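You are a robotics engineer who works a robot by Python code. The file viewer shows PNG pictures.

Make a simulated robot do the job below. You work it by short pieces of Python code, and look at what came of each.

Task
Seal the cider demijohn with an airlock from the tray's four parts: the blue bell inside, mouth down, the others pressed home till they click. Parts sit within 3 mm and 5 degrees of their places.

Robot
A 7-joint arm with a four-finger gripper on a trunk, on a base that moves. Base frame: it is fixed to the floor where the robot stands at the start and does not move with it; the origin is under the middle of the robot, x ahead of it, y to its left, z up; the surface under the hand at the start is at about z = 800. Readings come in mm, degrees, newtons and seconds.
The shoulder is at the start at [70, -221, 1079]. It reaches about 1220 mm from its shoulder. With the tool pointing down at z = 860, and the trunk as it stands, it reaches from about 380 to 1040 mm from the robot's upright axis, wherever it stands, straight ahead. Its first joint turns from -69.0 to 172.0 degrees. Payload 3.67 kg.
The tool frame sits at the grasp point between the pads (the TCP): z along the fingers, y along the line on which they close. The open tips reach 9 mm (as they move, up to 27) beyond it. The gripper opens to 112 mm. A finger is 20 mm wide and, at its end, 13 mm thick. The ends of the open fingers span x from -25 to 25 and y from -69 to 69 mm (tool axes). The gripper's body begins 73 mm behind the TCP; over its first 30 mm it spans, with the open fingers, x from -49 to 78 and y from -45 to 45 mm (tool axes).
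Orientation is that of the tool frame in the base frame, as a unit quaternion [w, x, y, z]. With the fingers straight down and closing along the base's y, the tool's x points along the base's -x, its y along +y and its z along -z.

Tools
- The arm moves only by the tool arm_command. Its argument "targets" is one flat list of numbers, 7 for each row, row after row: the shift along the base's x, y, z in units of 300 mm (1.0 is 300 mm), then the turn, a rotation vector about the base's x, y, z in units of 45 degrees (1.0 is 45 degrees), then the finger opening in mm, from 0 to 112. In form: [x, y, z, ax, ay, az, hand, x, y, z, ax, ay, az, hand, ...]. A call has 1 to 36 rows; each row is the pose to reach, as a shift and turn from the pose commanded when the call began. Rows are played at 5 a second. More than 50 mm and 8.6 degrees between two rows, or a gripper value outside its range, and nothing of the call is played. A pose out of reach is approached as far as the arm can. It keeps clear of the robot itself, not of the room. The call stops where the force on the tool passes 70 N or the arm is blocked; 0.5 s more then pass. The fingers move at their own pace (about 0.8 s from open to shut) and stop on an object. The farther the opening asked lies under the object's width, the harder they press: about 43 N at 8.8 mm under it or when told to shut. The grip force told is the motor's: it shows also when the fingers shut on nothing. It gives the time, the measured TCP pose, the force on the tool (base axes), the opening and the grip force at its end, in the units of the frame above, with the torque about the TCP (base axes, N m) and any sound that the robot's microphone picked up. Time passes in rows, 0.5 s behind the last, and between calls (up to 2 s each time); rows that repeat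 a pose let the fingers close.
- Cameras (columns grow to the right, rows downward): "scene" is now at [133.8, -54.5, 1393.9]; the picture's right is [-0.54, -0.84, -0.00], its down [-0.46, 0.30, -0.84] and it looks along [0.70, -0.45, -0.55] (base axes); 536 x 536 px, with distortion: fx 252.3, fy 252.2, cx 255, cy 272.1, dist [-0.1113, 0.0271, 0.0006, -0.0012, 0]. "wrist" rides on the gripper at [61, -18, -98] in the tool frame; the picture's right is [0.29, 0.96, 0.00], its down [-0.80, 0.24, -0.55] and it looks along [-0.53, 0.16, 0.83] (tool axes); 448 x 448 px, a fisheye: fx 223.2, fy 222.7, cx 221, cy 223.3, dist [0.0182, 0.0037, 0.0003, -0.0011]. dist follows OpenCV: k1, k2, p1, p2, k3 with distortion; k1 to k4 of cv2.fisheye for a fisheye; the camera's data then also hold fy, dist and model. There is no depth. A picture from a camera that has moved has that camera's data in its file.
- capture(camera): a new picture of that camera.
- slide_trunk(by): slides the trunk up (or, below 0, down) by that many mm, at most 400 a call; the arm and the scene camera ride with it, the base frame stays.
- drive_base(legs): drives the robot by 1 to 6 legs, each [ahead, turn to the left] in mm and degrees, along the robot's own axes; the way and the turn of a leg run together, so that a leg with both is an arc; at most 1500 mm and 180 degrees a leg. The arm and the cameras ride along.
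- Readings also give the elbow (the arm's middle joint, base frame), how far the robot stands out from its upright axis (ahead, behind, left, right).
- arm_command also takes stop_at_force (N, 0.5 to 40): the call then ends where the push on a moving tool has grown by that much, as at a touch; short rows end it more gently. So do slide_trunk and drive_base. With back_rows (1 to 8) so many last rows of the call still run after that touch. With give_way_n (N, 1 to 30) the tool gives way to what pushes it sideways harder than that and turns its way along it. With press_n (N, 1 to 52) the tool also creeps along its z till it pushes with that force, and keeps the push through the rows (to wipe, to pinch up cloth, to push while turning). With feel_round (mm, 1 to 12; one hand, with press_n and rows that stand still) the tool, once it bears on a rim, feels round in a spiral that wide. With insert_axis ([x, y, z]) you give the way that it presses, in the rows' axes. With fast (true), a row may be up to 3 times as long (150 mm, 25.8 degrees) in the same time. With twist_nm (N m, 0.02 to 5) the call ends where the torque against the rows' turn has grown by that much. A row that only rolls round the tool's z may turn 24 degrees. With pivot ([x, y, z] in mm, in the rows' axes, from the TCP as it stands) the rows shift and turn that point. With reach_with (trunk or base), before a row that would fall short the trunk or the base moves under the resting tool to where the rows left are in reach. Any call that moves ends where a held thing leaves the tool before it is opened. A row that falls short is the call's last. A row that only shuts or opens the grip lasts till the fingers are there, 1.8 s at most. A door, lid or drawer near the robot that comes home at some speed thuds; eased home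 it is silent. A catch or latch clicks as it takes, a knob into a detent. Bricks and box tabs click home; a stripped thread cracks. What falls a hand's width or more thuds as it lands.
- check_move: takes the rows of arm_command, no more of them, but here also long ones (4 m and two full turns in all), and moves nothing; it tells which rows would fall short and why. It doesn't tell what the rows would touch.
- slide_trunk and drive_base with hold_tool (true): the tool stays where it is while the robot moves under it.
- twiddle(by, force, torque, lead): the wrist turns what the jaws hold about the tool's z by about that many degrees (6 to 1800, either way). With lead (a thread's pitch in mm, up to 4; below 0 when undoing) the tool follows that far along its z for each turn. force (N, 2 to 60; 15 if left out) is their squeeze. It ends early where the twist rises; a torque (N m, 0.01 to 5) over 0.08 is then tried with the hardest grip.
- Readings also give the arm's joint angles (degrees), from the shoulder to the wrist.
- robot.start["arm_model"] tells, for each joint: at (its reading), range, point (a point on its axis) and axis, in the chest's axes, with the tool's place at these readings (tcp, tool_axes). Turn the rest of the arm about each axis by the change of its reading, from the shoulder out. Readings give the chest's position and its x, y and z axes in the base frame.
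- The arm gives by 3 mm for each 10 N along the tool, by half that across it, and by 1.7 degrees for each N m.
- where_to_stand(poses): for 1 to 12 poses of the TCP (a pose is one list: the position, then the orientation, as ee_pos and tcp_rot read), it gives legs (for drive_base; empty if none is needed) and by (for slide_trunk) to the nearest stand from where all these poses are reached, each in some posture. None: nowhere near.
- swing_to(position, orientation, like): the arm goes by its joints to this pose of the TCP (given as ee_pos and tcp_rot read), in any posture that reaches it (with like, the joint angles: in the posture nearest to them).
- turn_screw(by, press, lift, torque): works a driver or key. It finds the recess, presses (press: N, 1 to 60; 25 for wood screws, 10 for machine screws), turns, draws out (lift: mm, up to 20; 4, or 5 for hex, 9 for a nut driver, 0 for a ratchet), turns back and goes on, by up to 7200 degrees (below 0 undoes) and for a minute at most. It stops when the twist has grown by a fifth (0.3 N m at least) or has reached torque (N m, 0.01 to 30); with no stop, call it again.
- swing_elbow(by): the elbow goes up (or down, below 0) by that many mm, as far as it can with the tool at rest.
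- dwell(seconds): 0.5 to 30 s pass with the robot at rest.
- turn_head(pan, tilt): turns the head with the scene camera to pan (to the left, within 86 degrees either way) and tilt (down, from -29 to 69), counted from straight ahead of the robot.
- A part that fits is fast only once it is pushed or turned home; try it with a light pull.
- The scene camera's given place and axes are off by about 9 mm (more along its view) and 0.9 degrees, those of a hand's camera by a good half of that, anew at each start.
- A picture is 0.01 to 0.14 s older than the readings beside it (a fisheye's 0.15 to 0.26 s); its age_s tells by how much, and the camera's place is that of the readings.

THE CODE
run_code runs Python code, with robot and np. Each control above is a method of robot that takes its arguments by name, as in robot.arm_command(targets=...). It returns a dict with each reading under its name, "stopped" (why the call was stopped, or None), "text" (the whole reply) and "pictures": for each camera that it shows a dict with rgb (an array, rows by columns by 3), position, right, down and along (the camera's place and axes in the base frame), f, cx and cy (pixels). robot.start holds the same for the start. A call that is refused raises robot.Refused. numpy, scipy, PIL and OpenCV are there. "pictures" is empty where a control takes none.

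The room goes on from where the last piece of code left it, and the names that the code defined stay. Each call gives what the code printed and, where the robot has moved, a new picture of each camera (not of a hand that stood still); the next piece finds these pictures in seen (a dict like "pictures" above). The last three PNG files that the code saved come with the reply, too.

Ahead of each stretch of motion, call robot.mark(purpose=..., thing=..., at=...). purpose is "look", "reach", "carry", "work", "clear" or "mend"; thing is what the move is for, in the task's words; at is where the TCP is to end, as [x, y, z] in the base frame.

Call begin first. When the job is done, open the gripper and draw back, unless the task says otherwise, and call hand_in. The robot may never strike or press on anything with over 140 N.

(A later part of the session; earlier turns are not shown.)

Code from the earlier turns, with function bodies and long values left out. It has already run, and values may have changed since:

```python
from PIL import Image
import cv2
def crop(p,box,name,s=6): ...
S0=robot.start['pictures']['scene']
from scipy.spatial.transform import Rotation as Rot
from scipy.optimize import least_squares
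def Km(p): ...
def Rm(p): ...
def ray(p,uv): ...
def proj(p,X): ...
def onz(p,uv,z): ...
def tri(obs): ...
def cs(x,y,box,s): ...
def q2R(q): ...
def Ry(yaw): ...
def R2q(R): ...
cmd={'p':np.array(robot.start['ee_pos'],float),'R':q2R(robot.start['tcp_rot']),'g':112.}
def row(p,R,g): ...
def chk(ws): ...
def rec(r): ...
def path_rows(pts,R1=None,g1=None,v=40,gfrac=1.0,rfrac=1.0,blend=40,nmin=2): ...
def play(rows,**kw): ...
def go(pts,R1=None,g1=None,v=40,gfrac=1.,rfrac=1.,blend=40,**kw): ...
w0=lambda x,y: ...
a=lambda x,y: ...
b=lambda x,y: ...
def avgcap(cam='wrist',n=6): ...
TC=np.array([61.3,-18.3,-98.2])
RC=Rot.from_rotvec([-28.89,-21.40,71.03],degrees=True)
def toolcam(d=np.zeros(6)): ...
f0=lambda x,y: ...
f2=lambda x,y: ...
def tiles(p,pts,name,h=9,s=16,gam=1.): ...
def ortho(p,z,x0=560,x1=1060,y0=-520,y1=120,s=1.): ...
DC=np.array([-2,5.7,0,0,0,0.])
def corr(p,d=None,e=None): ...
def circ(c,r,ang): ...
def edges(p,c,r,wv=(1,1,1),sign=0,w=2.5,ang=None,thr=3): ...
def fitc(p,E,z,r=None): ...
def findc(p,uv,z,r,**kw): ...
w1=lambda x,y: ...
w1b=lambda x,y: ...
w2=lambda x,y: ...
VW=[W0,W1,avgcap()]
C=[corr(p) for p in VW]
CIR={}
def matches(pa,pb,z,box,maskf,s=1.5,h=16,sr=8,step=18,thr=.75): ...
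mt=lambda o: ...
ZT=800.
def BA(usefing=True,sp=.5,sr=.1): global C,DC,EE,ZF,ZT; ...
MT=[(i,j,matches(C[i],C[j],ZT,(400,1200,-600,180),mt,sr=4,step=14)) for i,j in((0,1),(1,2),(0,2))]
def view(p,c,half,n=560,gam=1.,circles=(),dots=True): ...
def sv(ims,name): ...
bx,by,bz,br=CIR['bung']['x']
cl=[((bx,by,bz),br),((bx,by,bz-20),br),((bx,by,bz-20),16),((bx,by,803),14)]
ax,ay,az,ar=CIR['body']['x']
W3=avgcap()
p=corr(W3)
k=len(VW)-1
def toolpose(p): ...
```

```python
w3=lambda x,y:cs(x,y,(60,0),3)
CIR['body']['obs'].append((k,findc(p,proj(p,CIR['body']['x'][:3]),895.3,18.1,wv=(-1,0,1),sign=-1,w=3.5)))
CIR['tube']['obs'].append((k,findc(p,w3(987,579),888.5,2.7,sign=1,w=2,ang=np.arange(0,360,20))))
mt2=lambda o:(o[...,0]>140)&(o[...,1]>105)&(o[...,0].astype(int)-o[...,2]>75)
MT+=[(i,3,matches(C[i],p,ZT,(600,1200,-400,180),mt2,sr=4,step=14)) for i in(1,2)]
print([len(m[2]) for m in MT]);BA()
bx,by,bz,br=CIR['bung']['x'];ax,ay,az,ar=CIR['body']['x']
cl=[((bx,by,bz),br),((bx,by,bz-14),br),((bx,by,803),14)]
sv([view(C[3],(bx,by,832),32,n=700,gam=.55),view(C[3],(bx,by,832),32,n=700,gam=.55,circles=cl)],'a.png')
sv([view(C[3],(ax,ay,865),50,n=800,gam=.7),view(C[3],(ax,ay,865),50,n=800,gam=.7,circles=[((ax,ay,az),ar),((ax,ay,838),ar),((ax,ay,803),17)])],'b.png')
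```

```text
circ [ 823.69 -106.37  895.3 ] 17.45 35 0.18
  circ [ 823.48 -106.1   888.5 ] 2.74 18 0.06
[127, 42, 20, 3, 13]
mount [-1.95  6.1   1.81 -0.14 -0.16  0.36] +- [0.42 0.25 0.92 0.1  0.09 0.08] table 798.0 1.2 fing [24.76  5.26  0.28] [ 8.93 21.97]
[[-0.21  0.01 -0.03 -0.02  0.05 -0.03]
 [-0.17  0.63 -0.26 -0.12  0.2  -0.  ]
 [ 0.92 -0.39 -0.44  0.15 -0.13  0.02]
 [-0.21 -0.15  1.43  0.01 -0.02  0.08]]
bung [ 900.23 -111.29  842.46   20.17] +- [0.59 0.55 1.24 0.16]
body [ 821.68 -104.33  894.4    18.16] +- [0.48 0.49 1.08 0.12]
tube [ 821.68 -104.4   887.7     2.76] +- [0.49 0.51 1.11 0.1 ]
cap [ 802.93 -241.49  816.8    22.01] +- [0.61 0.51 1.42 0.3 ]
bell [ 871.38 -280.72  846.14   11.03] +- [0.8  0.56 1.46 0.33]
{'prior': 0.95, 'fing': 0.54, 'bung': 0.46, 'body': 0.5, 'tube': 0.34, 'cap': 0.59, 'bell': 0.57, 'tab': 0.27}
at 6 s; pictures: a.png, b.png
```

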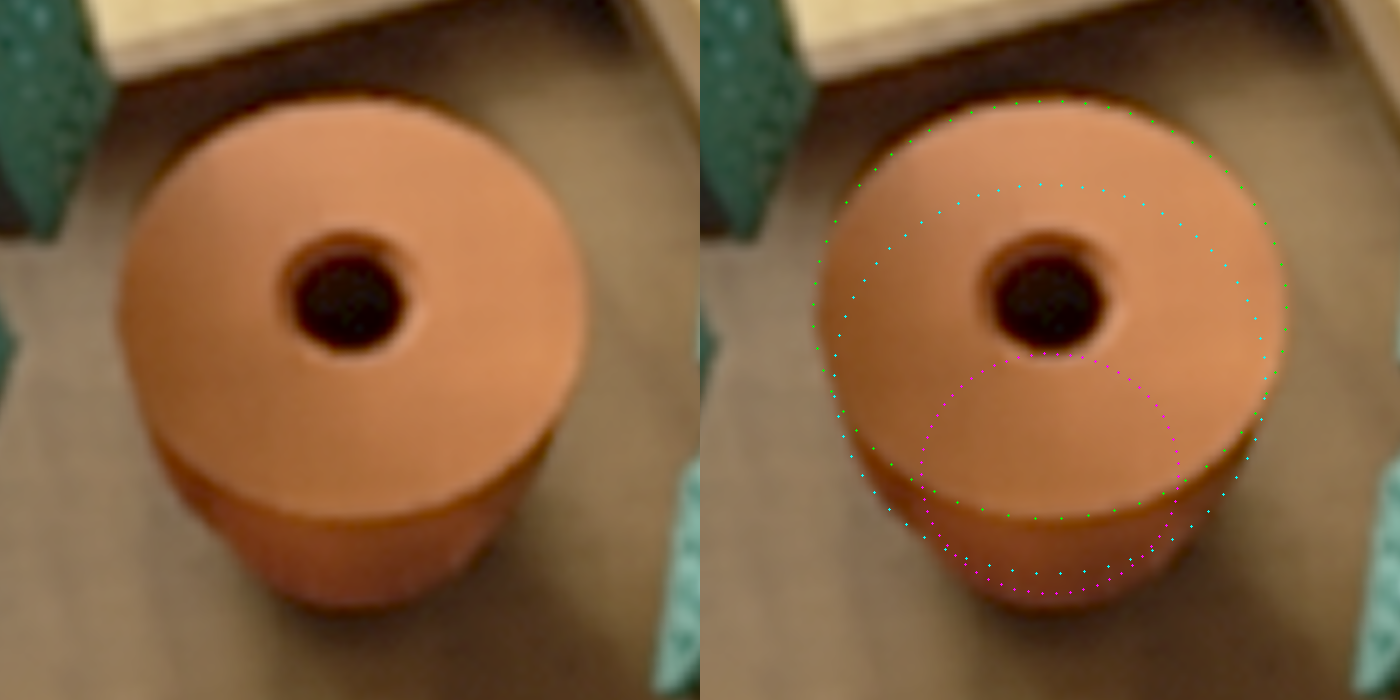

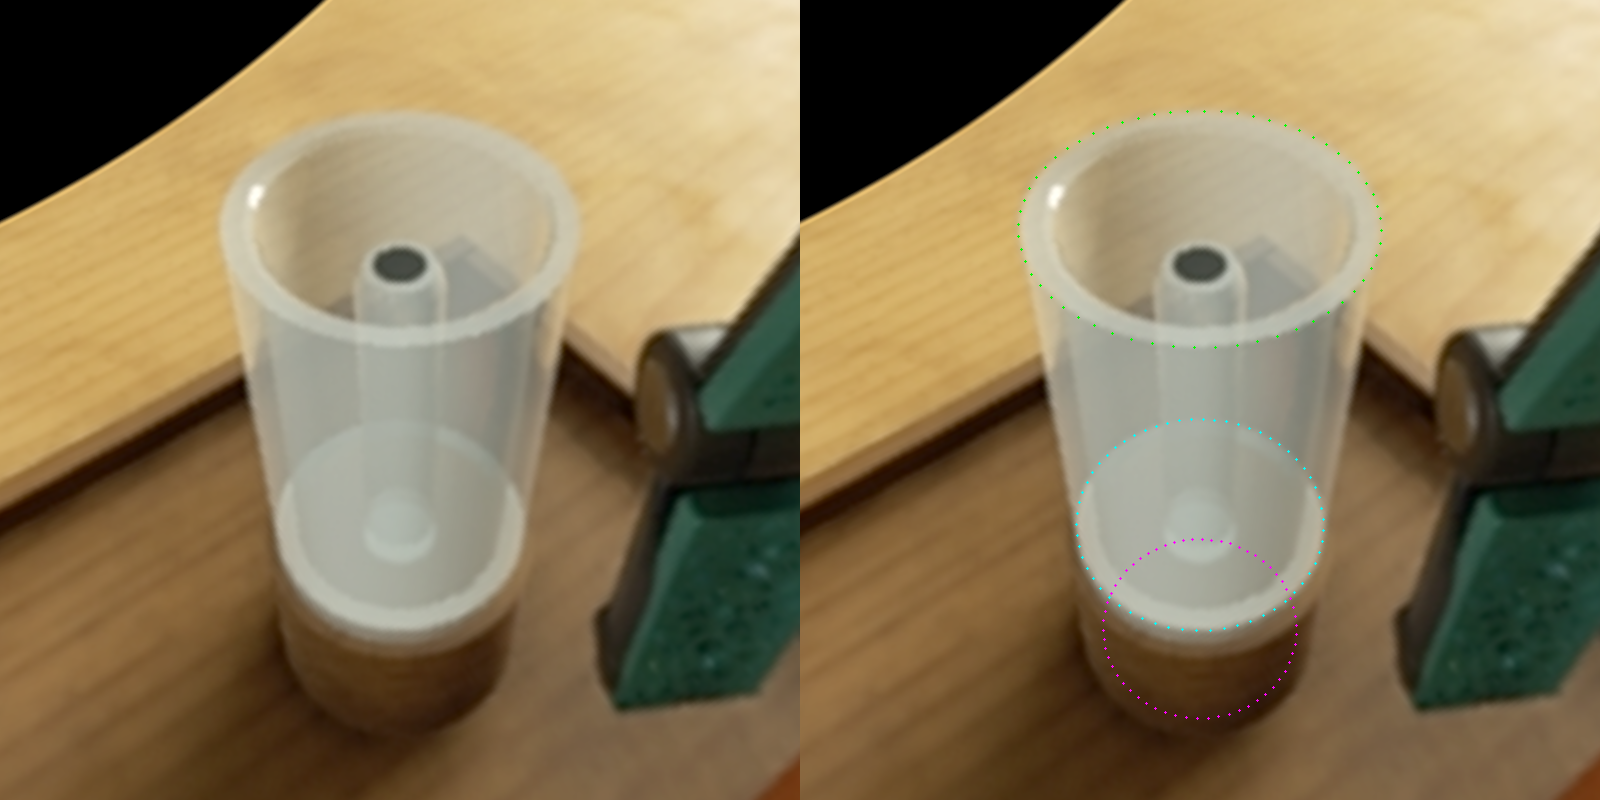

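```python
def grip(g,p=None,n=3):
    p=cmd['p'] if p is None else np.array(p,float)
    return play([(p,cmd['R'],g)]*n)
robot.mark(purpose='reach',thing='orange bung',at=[899.3,-111,856])
r=grip(24,[899.3,-111,856])
b=lambda x,y:cs(x,y,(0,70),8);a=lambda x,y:cs(x,y,(280,215),10);s0=lambda x,y:cs(x,y,(120,265),9)
X=np.array([CIR['bell']['x'][:3],CIR['cap']['x'][:3],CIR['tube']['x'][:3],onz(C[0],f0(1197,566),ZT),onz(C[0],f0(795,951),ZT)])
U=np.array([s0(702,168),s0(684,340),s0(282,295),cs(96,1077,(0,0),2.5),cs(230,696,(0,0),2.5)])
def scorr(p,e):
    M=(Rot.from_rotvec(e[3:],degrees=True)*Rot.from_matrix(Rm(p))).as_matrix();q=dict(p);q.update(position=p['position']+e[:3],right=M[:,0],down=M[:,1],along=M[:,2]);return q
s=least_squares(lambda e:np.r_[(proj(scorr(S0,e),X)-U).ravel()/.6,e[:3]/7,e[3:]/.7],np.zeros(6));ES=s.x;print(ES,s.fun)
SC=scorr(S0,ES)
print(tri([(SC,a(372,617)),(C[0],b(320,225))]))
Ew=np.array([b(20,168),b(100,142),b(170,158),b(230,205),b(290,290),b(325,400),b(337,500),b(325,620),b(285,715)])
Es=np.array([a(150,450),a(200,505),a(280,545),a(380,565),a(480,562),a(550,535),a(590,495)])
s=least_squares(lambda c:np.r_[np.linalg.norm(onz(C[0],Ew,c[2])[:,:2]-c[:2],axis=1)-c[3],np.linalg.norm(onz(SC,Es,c[2])[:,:2]-c[:2],axis=1)-c[3]],[680,-680,920,88]);print(s.x,s.fun)
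for z in (1040,1050,1060,1070): print(onz(SC,a(420,115),z))
```

```text
4 t: 6.4
ee_pos: [899.7, -110.4, 856.4]
tcp_rot: [-0.002, -0.382, 0.924, -0.001]
wrist_force: [0.0, 0.4, 1.7]
mean force: [-0.15, 0.39, 1.17]
torque: [0.01, -0.03, 0.01]
opening: 37.6
grip_force: 42.5
joint angles: [126.1, -11.0, -2.2, 75.1, 10.4, -51.5, -44.0]
elbow: [505.7, -122.1, 1352.0]
joints allow a turn about the tool's z of: [50.0, -160.0]
trunk travel left (down, up): [-527.0, 313.0]
robot x, y, heading: [-2.0, -0.8, -0.1]
stands out: [955.0, 280.0, 300.0, 300.0]
chest position: [-0.8, -0.7, 1078.8]
chest axes: [[1.0, 0.0001, -0.0002], [-0.0001, 1.0, 0.0001], [0.0002, -0.0001, 1.0]]
head pan, tilt: [-32.9, 33.2]
[-13.08  -3.34   7.79   0.78   0.56   0.38] [ 0.73 -0.91  0.85  0.4   0.69  0.43 -0.52 -0.32 -1.45  0.53 -1.87 -0.48
  1.11  1.11  0.8   0.55]
(array([ 609.86, -622.56,  898.85]), [0.7, 0.7])
[ 671.53 -677.96  921.38   83.54] [ 2.82  0.47 -0.58 -1.31 -0.57 -1.   -0.81 -0.63 -0.29  0.91  0.63  1.52
  1.3   1.06 -1.46 -2.05]
[ 689.61 -698.51 1040.  ]
[ 673.88 -680.8  1050.  ]
[ 658.15 -663.08 1060.  ]
[ 642.42 -645.37 1070.  ]
at 6 s; pictures: scene, wrist
```

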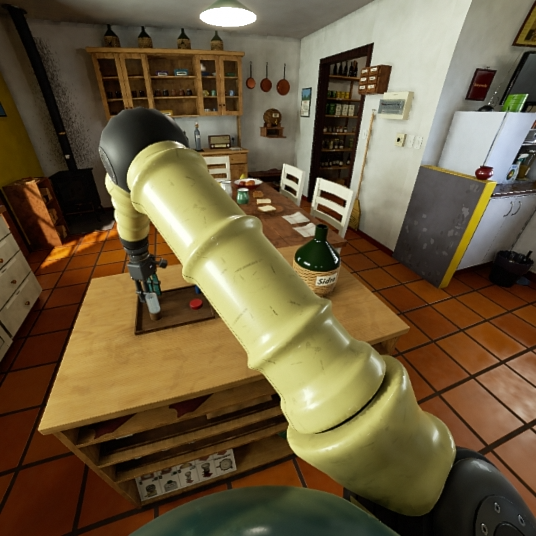

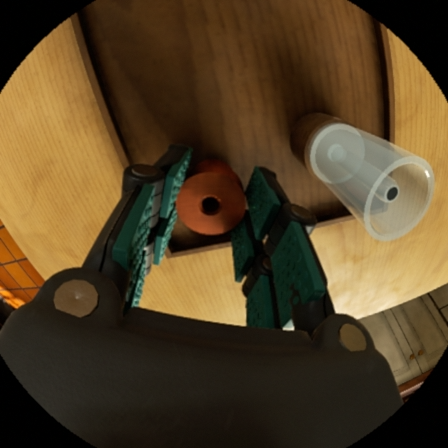

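```python
W4=avgcap()
chk([([899,-111,960],45),([790,-400,1175],45),([700,-630,1175],45),([672,-679,1080],45),([672,-679,1230],45)])
robot.mark(purpose='carry',thing='orange bung',at=[672,-679,1106])
r=go([[899.3,-111,960],[790,-400,1175],[702,-632,1170]],v=46,blend=[60,120])
```

```text
every row is in reach
5 t: 10.6
ee_pos: [703.7, -632.5, 1169.1]
tcp_rot: [-0.002, -0.382, 0.924, -0.001]
wrist_force: [-0.1, -0.3, -0.3]
torque: [-0.03, -0.04, 0.01]
opening: 37.6
grip_force: 43.1
joint angles: [156.5, 19.2, -24.6, 79.6, -6.9, -71.2, -73.1]
elbow: [294.2, -408.1, 1512.9]
joints allow a turn about the tool's z of: [290.0, -130.0]
trunk travel left (down, up): [-527.0, 313.0]
robot x, y, heading: [-2.0, -0.8, -0.1]
stands out: [765.0, 280.0, 300.0, 712.0]
chest position: [-0.8, -1.0, 1079.5]
chest axes: [[1.0, 0.0, -0.0002], [0.0, 1.0, 0.0004], [0.0002, -0.0004, 1.0]]
head pan, tilt: [-32.9, 33.2]
at 11 s; pictures: scene, wrist
```

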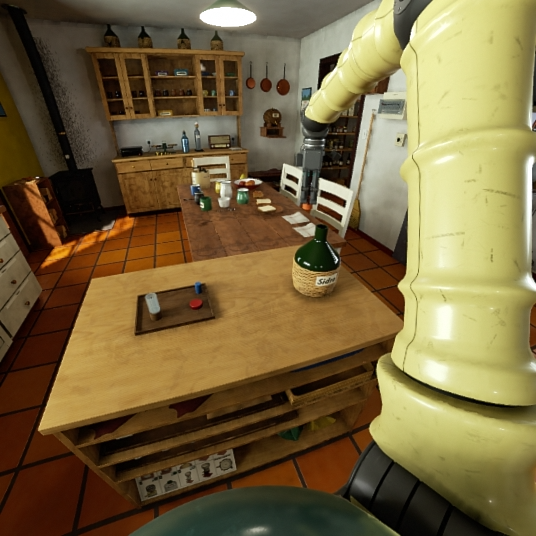

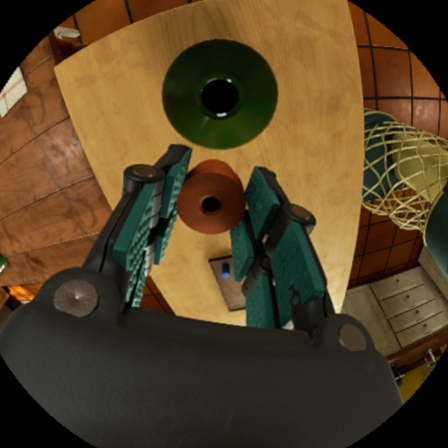

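```python
W5=avgcap();S5=avgcap('scene');p5=corr(W5);print(p5['position'],toolpose(W5)[0])
def gcrop(p,box,name,s,gam=.5):
    q=dict(p);q['rgb']=(255*(p['rgb']/255.)**gam).astype(np.uint8);crop(q,box,name,s)
gcrop(W5,(155,30,285,160),'a.png',8)
gcrop(S5,(285,165,345,255),'b.png',11,.7)
gcrop(W5,(160,135,280,290),'c.png',7,.6)
print(onz(p5,(220,97),1051))
```

```text
[ 669.06 -681.61 1266.28] [ 702.1  -631.31 1169.64]
[ 671.36 -677.67 1051.  ]
at 11 s; pictures: a.png, b.png, c.png
```

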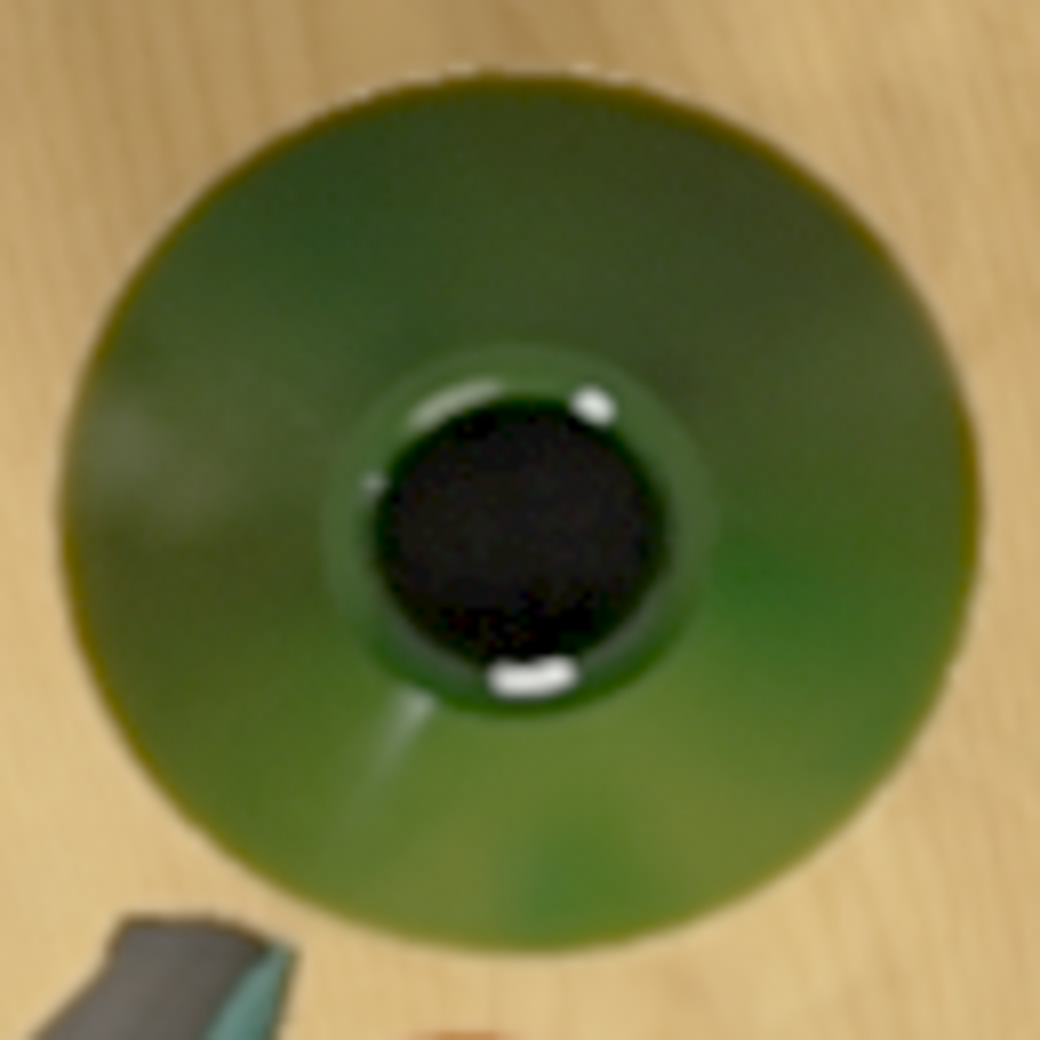

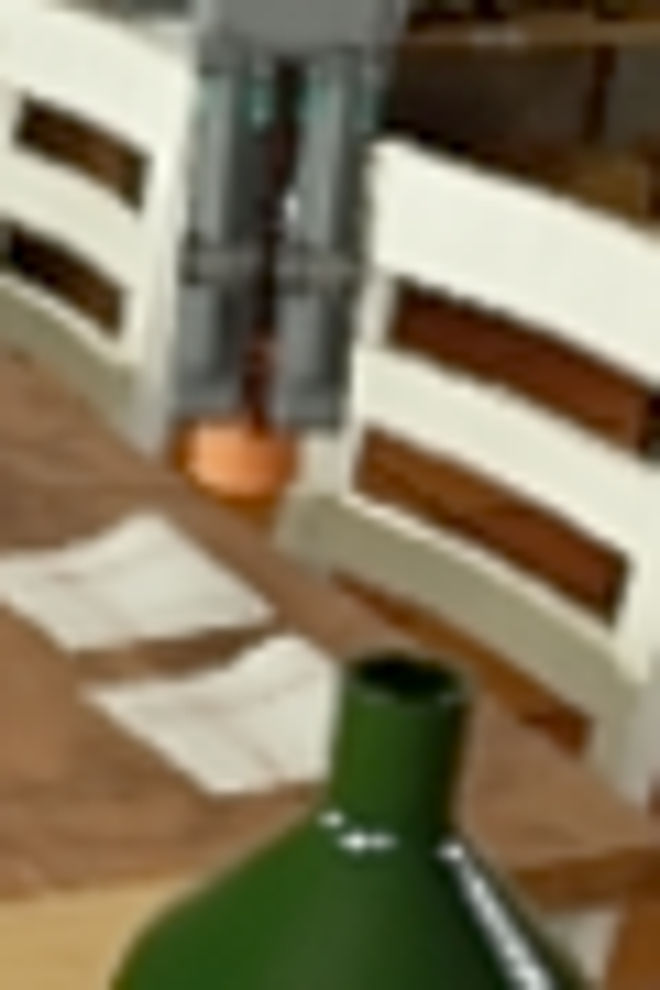

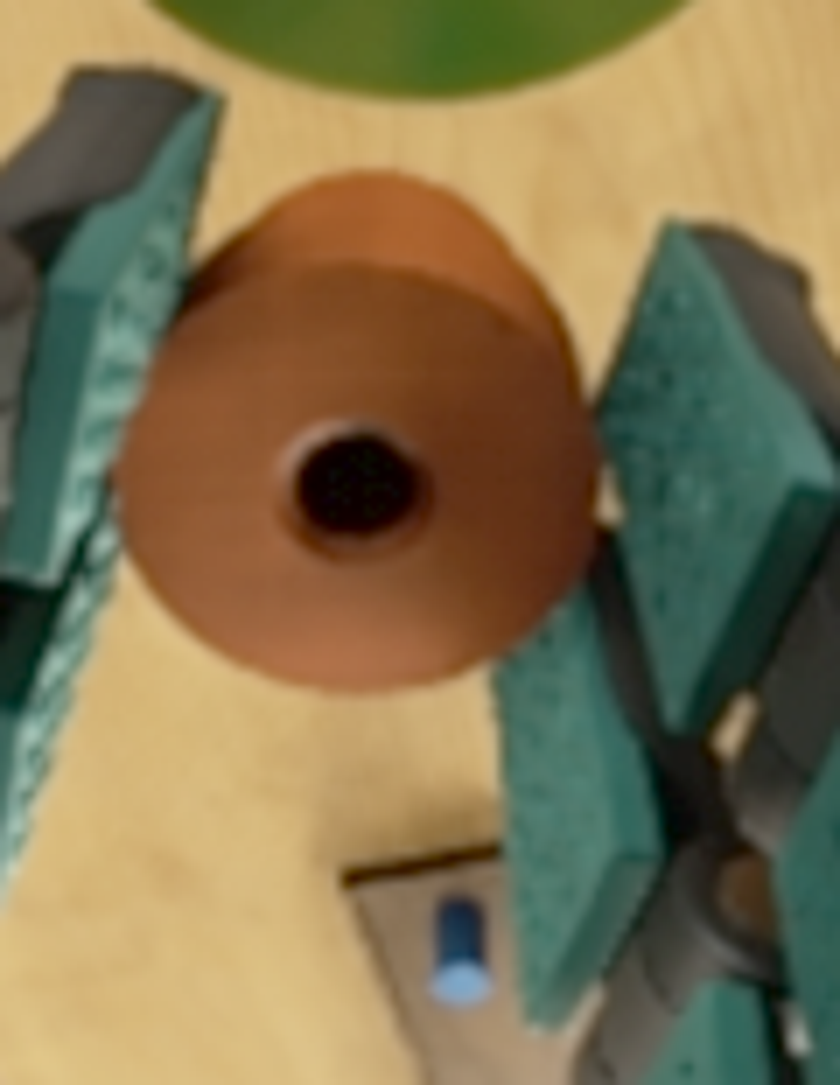

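```python
w5=lambda x,y:cs(x,y,(155,30),8)
En=findc(p5,w5(522,535),1051,16.5,wv=(0,1,-1),sign=1,w=2)
Eo=findc(p5,w5(520,515),935,83,wv=(1,1,0),sign=1,w=3)
print([onz(p5,w5(*u),1051) for u in [(322,535),(718,535),(520,342),(520,720)]])
tc=toolcam(DC);tc['rgb']=W5['rgb']
Eb=findc(tc,proj(tc,[0,0,14]),14,20,wv=(0,1,1),w=2,ang=np.r_[120:240:6,-50:50:6],thr=1.5)
Eh=findc(tc,proj(tc,[0,0,15.5]),15.5,5,sign=1,w=2)
E=edges(tc,(0,0,54),15,wv=(0,1,1),sign=1,w=3,ang=np.arange(-70,50,5));
for z in(50,52,54,56):print(z,fitc(tc,E,z))
sv([view(p5,(671.5,-677.7,1051),32,n=700,gam=.4,circles=[((671.5,-677.7,1051),22),((671.5,-677.7,1051),16)])],'a.png')
```

```text
circ [ 671.86 -677.26 1051.  ] 17.04 26 0.42
  circ [ 671.54 -679.33  935.  ] 82.31 45 0.19
[array([ 691.02, -689.57, 1051.  ]), array([ 651.48, -667.86, 1051.  ]), array([ 660.49, -698.36, 1051.  ]), array([ 682.09, -658.93, 1051.  ])]
  circ [-1.2  -0.48 14.  ] 20.08 33 0.16
  circ [-1.32 -0.49 15.5 ] 5.08 42 0.18
50 (array([-0.67, -0.39, 15.74]), np.float64(0.09195370973899536))
52 (array([-1.49, -0.23, 15.96]), np.float64(0.09321043223177458))
54 (array([-2.31, -0.07, 16.17]), np.float64(0.09446718344805013))
56 (array([-3.13,  0.09, 16.39]), np.float64(0.09572396444272378))
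at 11 s; pictures: a.png
```

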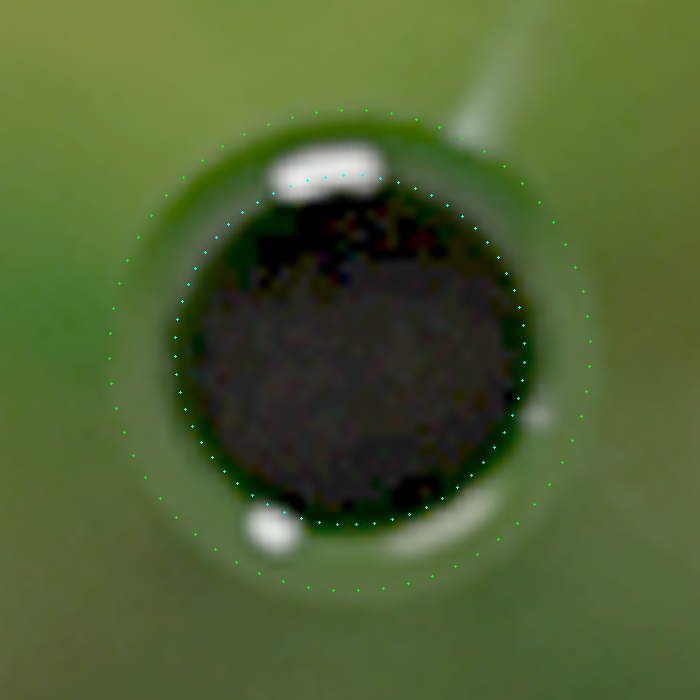

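```python
robot.mark(purpose='carry',thing='orange bung',at=[670.6,-679,1106])
r=go([[670.6,-679,1152],[670.6,-679,1120]],v=26,blend=28)
```

```text
6 t: 12.7
ee_pos: [671.1, -679.8, 1119.8]
tcp_rot: [-0.002, -0.382, 0.924, -0.001]
wrist_force: [-0.4, 0.3, -0.7]
torque: [-0.04, 0.03, 0.0]
opening: 37.6
grip_force: 42.8
joint angles: [157.0, 23.1, -27.2, 82.7, -9.3, -66.5, -75.6]
elbow: [284.0, -441.0, 1501.0]
joints allow a turn about the tool's z of: [300.0, -130.0]
trunk travel left (down, up): [-527.0, 313.0]
robot x, y, heading: [-2.0, -0.8, -0.1]
stands out: [737.0, 280.0, 300.0, 759.0]
chest position: [-0.8, -1.3, 1079.5]
chest axes: [[1.0, -0.0001, -0.0002], [0.0001, 1.0, 0.0007], [0.0002, -0.0007, 1.0]]
head pan, tilt: [-32.9, 33.2]
at 13 s; pictures: scene, wrist
```

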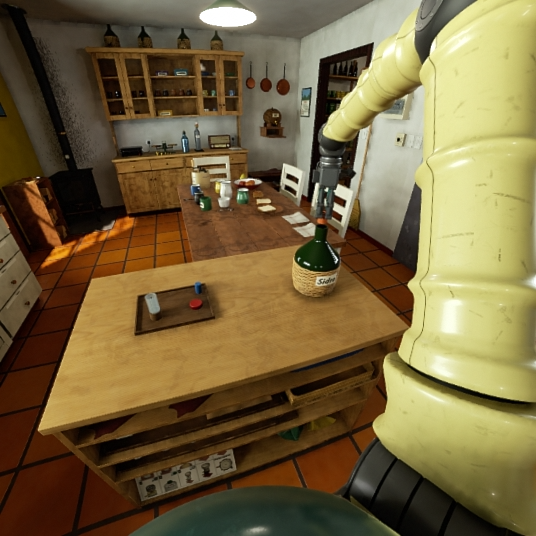

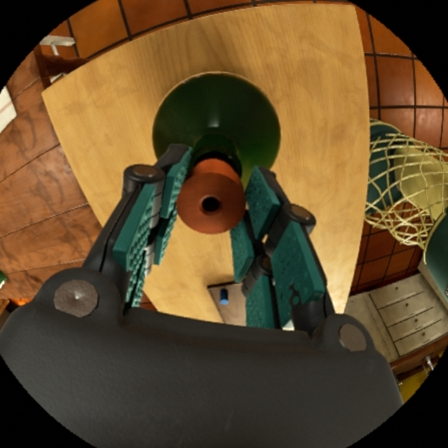

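```python
W6=avgcap();S6=avgcap('scene');p6=corr(W6);print(toolpose(W6)[0])
N=np.array([671.3,-678.6,1051])
sv([view(p6,N,45,n=750,gam=.4),view(p6,N,45,n=750,gam=.4,circles=[(N,22.5),(N,17)])],'a.png')
gcrop(S6,(290,180,350,255),'b.png',11,.7)
```

```text
[ 672.59 -678.3  1120.18]
at 13 s; pictures: a.png, b.png
```

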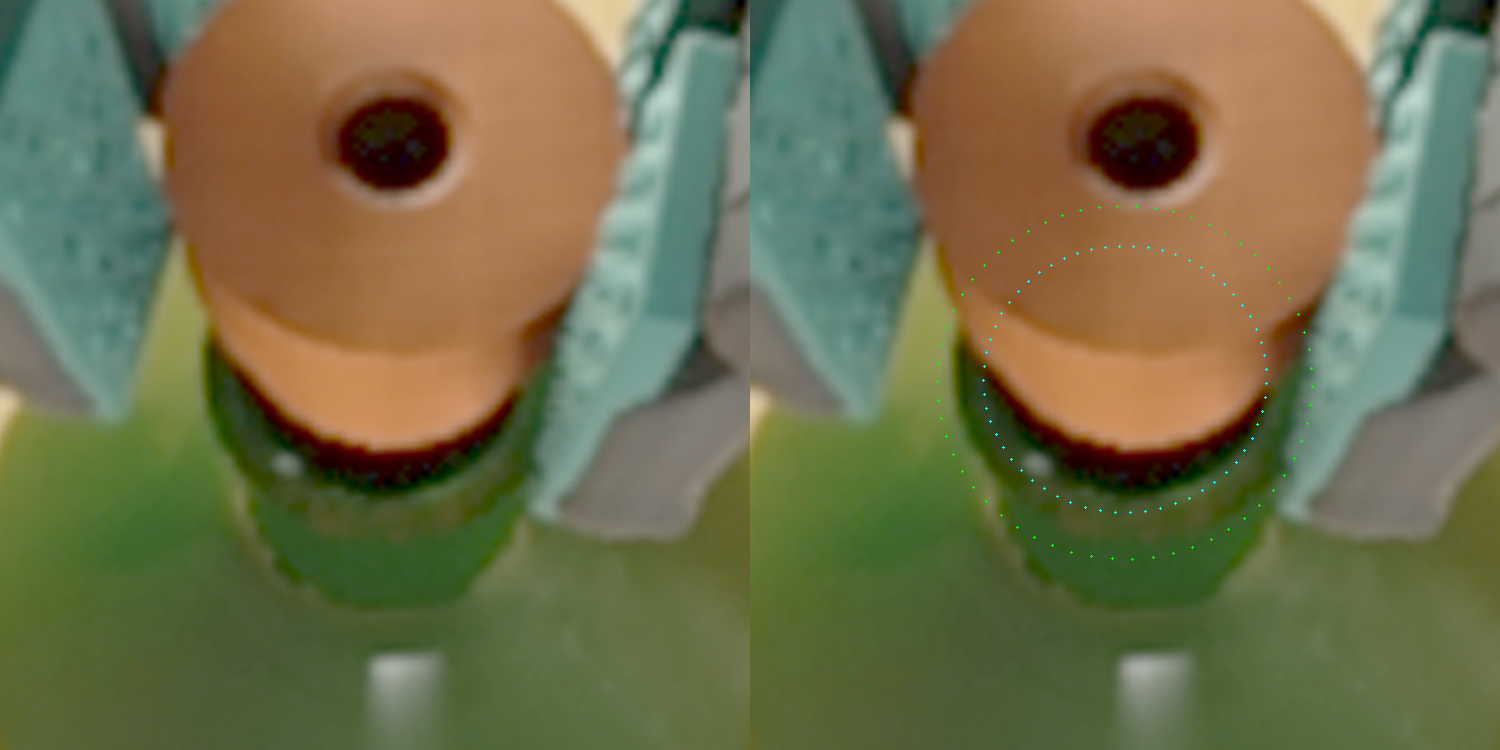

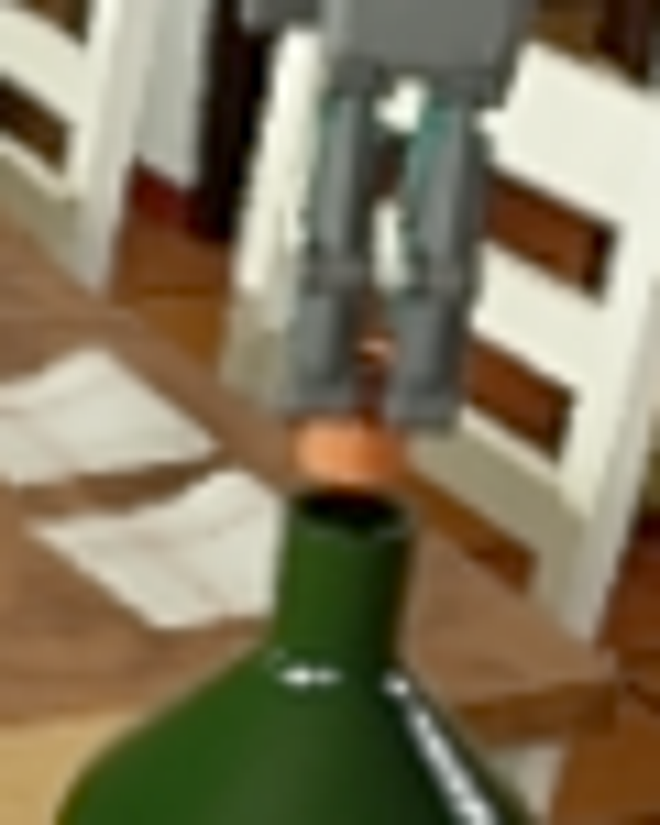

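```python
W6=avgcap(n=16);p6=corr(W6)
VW+=[W5,W6];print(len(VW))
MT+=[(4,5,matches(p5,p6,ZT,(300,1000,-1000,-300),mt2,sr=5,step=14)),(0,4,matches(C[0],p5,ZT,(300,1000,-800,-100),mt2,sr=5,step=14)),(0,5,matches(C[0],p6,ZT,(300,1000,-800,-100),mt2,sr=5,step=14))]
print([len(m[2]) for m in MT]);BA()
def top(p,c,half,n=700,gam=.5,rs=()):
    o=ortho(dict(p,rgb=(255*(p['rgb']/255.)**gam).astype(np.uint8)),c[2],c[0]-half,c[0]+half-1e-6,c[1]-half,c[1]+half-1e-6,2*half/n)
    for r_ in rs:
        for t in np.radians(np.arange(0,360,6)): cv2.circle(o,(int(round(n/2+r_*np.cos(t)*n/2/half)),int(round(n/2+r_*np.sin(t)*n/2/half))),1,(255,0,255),-1)
    return o
sv([top(C[i],N,35,rs=(16.5,21)) for i in(4,5)],'a.png')
sv([np.clip(top(C[i],N,35,gam=1)[...,1].astype(float)*5,0,255).astype(np.uint8) for i in(4,5)],'b.png')
```

```text
6
[127, 42, 20, 3, 13, 121, 85, 63]
mount [-1.79  6.09  1.66 -0.16 -0.17  0.41] +- [0.4  0.2  0.93 0.07 0.07 0.07] table 799.0 1.0 fing [24.8   5.26  0.36] [ 8.94 22.01]
[[-0.16  0.29 -0.26  0.03  0.06 -0.08]
 [-0.27  0.76 -0.04 -0.1   0.21 -0.06]
 [ 0.8  -0.4  -0.09  0.17 -0.11 -0.01]
 [-0.34 -0.11  1.86  0.02 -0.01  0.06]
 [ 0.37 -0.12 -0.45 -0.01 -0.04  0.08]
 [-0.17 -0.24  0.07 -0.03  0.01  0.03]]
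bung [ 899.99 -111.38  843.23   20.15] +- [0.56 0.54 1.17 0.15]
body [ 821.54 -104.33  895.07   18.15] +- [0.47 0.5  1.03 0.11]
tube [ 821.54 -104.39  888.36    2.76] +- [0.48 0.51 1.05 0.1 ]
cap [ 802.54 -241.22  817.62   21.97] +- [0.55 0.47 1.34 0.3 ]
bell [ 870.82 -280.53  846.84   11.01] +- [0.74 0.51 1.41 0.33]
{'prior': 0.94, 'fing': 0.51, 'bung': 0.46, 'body': 0.5, 'tube': 0.34, 'cap': 0.58, 'bell': 0.58, 'tab': 0.26}
at 13 s; pictures: a.png, b.png
```

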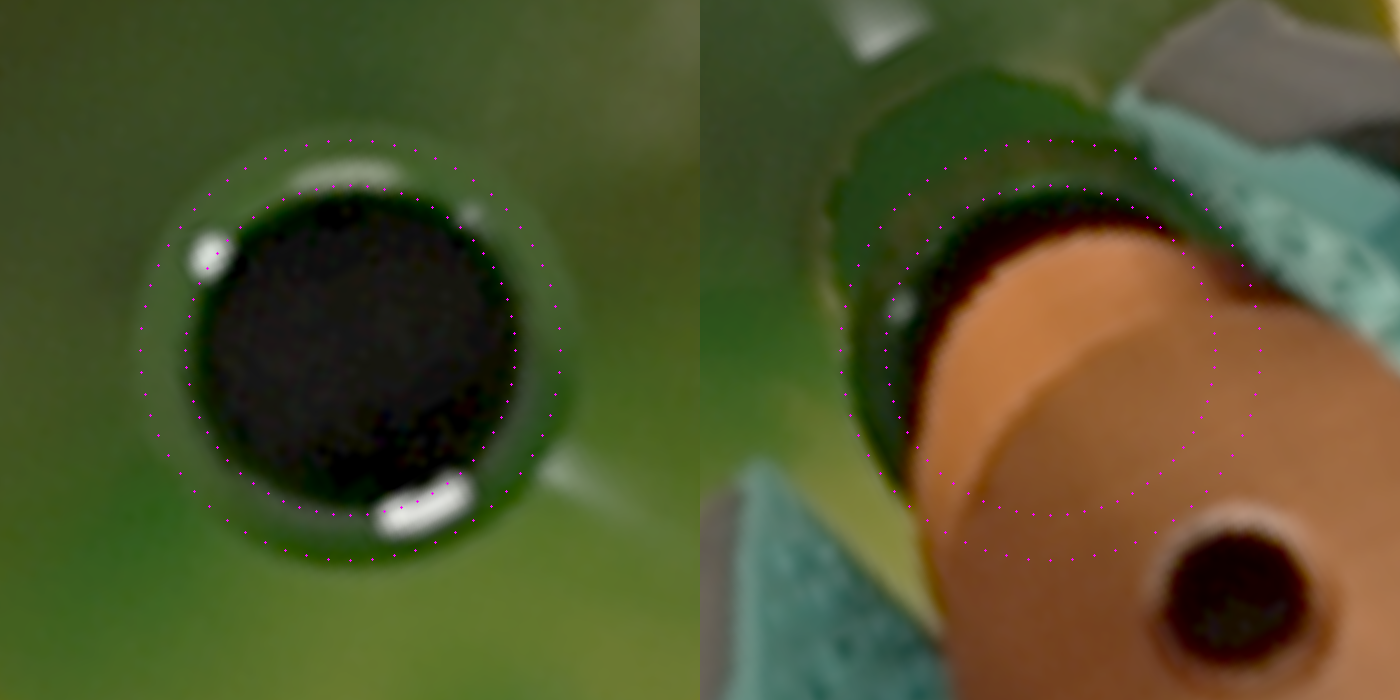

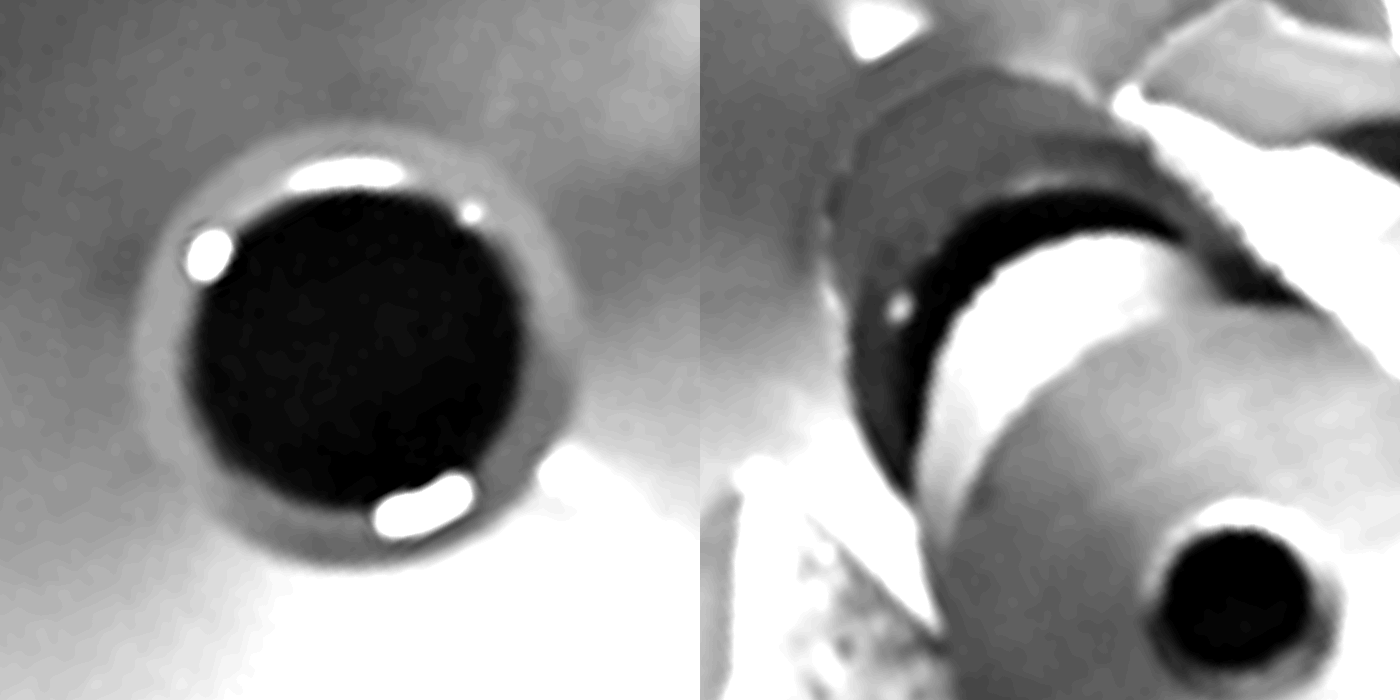

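```python
robot.mark(purpose='carry',thing='orange bung',at=[670.2,-679.6,1084])
r=go([[670.2,-679.6,1110],[670.2,-679.6,1078]],v=3.5,blend=3,stop_at_force=8)
```

```text
cmd reset to measured
7 t: 15.1
ee_pos: [671.6, -679.2, 1101.5]
tcp_rot: [-0.001, -0.382, 0.924, -0.002]
wrist_force: [1.7, -1.2, -1.0]
torque: [-0.1, -0.05, 0.01]
opening: 37.6
grip_force: 42.8
joint angles: [156.4, 23.6, -27.2, 83.9, -9.5, -64.4, -75.4]
elbow: [287.8, -443.1, 1492.5]
joints allow a turn about the tool's z of: [300.0, -130.0]
trunk travel left (down, up): [-528.0, 312.0]
robot x, y, heading: [-2.0, -0.8, -0.1]
stands out: [736.0, 280.0, 300.0, 760.0]
chest position: [-0.8, -1.4, 1079.3]
chest axes: [[1.0, 0.0, -0.0002], [0.0, 1.0, 0.0008], [0.0002, -0.0008, 1.0]]
head pan, tilt: [-32.9, 33.2]
stopped in row 10: the force on the tool changed by as much as was asked; the commanded pose now lies on the row's line, as far along as the tool got
at 15 s; pictures: scene, wrist
```

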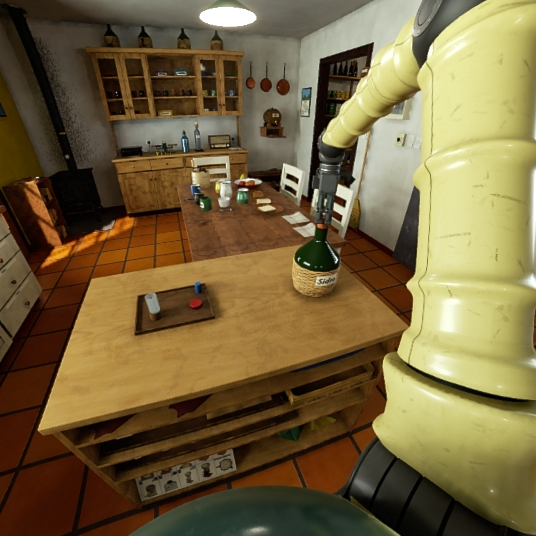

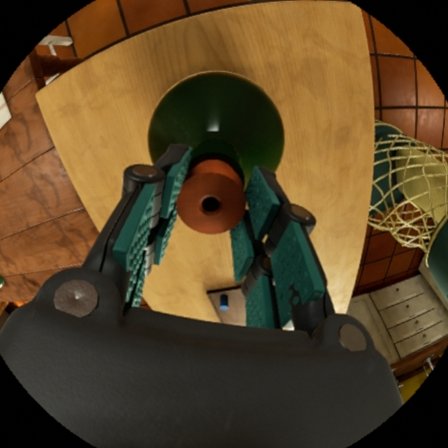

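```python
cmd['p']=np.array([670.2,-679.6,1101.5])
W7=avgcap(n=12);S7=avgcap('scene');p7=corr(W7);print(toolpose(W7)[0])
N=np.array([672,-679,1055.])
sv([top(p7,N,35,gam=.4),top(p7,N,35,gam=.4,rs=(16.5,22))],'a.png')
gcrop(S7,(290,180,350,255),'b.png',11,.7)
def bungseat(W):
    tc=toolcam(DC);tc['rgb']=W['rgb']
    findc(tc,proj(tc,[-1,0,14]),14,20,wv=(0,1,1),w=2,ang=np.r_[120:240:6,-50:50:6],thr=1.5)
    findc(tc,proj(tc,[-1,0,15.5]),15.5,5,sign=1,w=2)
bungseat(W6);bungseat(W7)
```

```text
[ 671.48 -680.19 1101.82]
  circ [-1.17 -0.48 14.  ] 20.1 34 0.19
  circ [-1.36 -0.54 15.5 ] 5.05 44 0.09
  circ [-1.17 -0.56 14.  ] 20.1 34 0.16
  circ [-1.36 -0.54 15.5 ] 5.04 45 0.07
at 15 s; pictures: a.png, b.png
```

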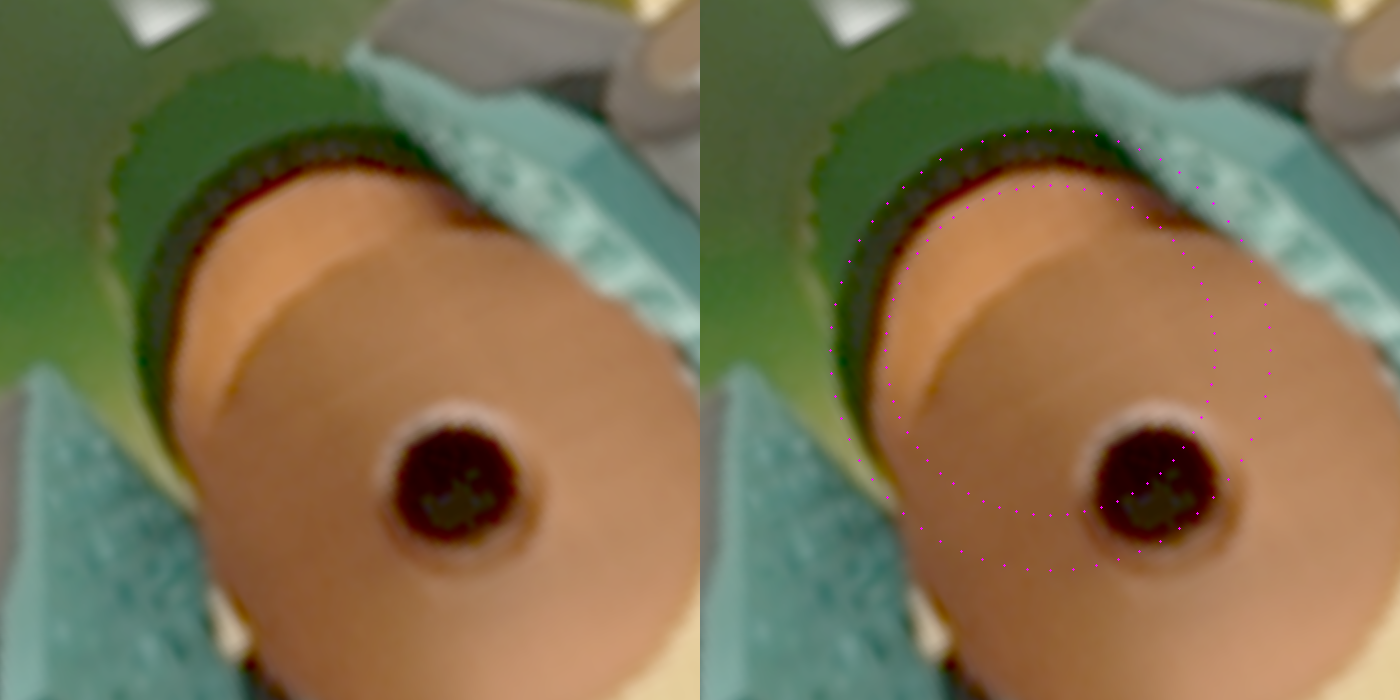

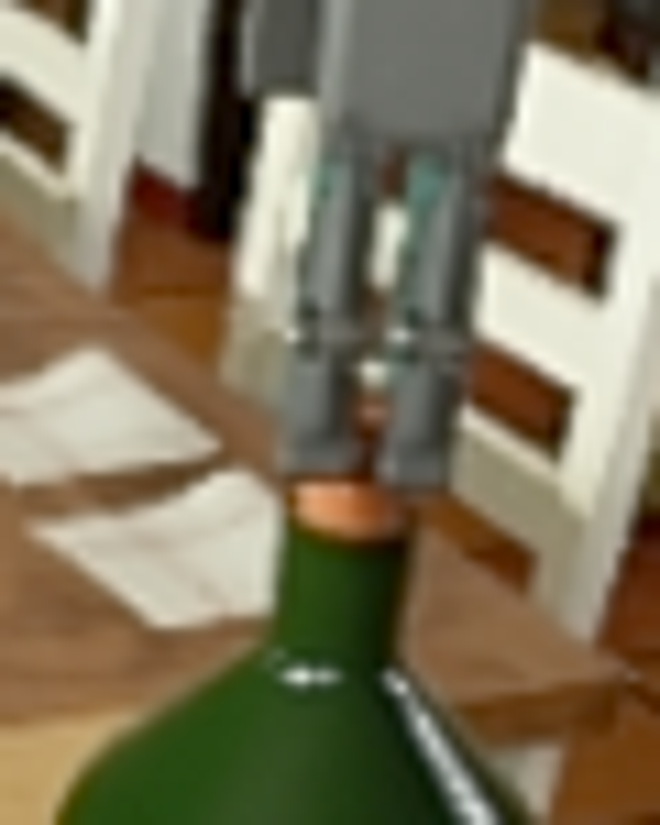

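```python
robot.mark(purpose='work',thing='orange bung',at=[670.5,-679.8,1088])
r=play([(np.array([670.5,-679.8,1101.5]),cmd['R'],24)]*8,press_n=30)
```

```text
cmd reset to measured
8 t: 16.9
ee_pos: [669.8, -680.0, 1082.8]
tcp_rot: [0.0, -0.383, 0.924, -0.005]
wrist_force: [-0.9, -1.9, 28.9]
mean force: [0.85, -2.68, 13.88]
torque: [-0.01, 0.0, -0.03]
opening: 37.6
grip_force: 42.6
joint angles: [155.6, 24.2, -27.0, 84.8, -9.8, -62.2, -75.2]
elbow: [291.5, -452.3, 1491.2]
joints allow a turn about the tool's z of: [300.0, -130.0]
trunk travel left (down, up): [-528.0, 312.0]
robot x, y, heading: [-2.0, -0.8, -0.1]
stands out: [735.0, 280.0, 300.0, 759.0]
chest position: [-2.0, 1.3, 1080.3]
chest axes: [[1.0, -0.0001, 0.0016], [0.0001, 1.0, -0.001], [-0.0016, 0.001, 1.0]]
head pan, tilt: [-32.9, 33.2]
at 17 s; pictures: scene, wrist
```

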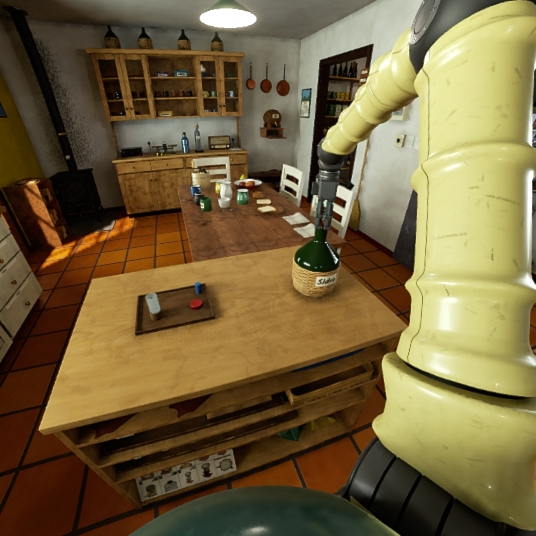

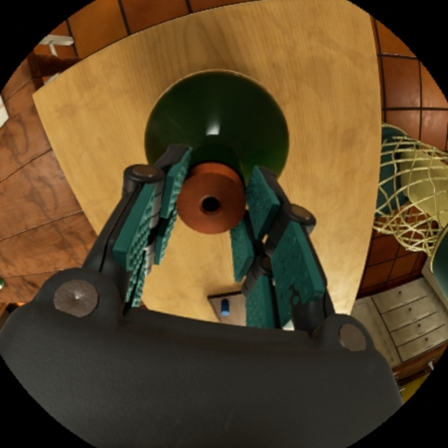

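```python
W8=avgcap(n=12);S8=avgcap('scene');p8=corr(W8);print(toolpose(W8)[0])
sv([top(p8,N,35,gam=.4),top(p8,N,35,gam=.4,rs=(16.5,22))],'a.png')
gcrop(S8,(290,180,350,255),'b.png',11,.7)
bungseat(W8)
gcrop(W8,(160,125,280,260),'c.png',8,.45)
```

```text
[ 670.98 -680.69 1084.81]
  circ [-1.21 -0.57 14.  ] 20.11 34 0.13
  circ [-1.34 -0.51 15.5 ] 5.07 45 0.09
at 17 s; pictures: a.png, b.png, c.png
```

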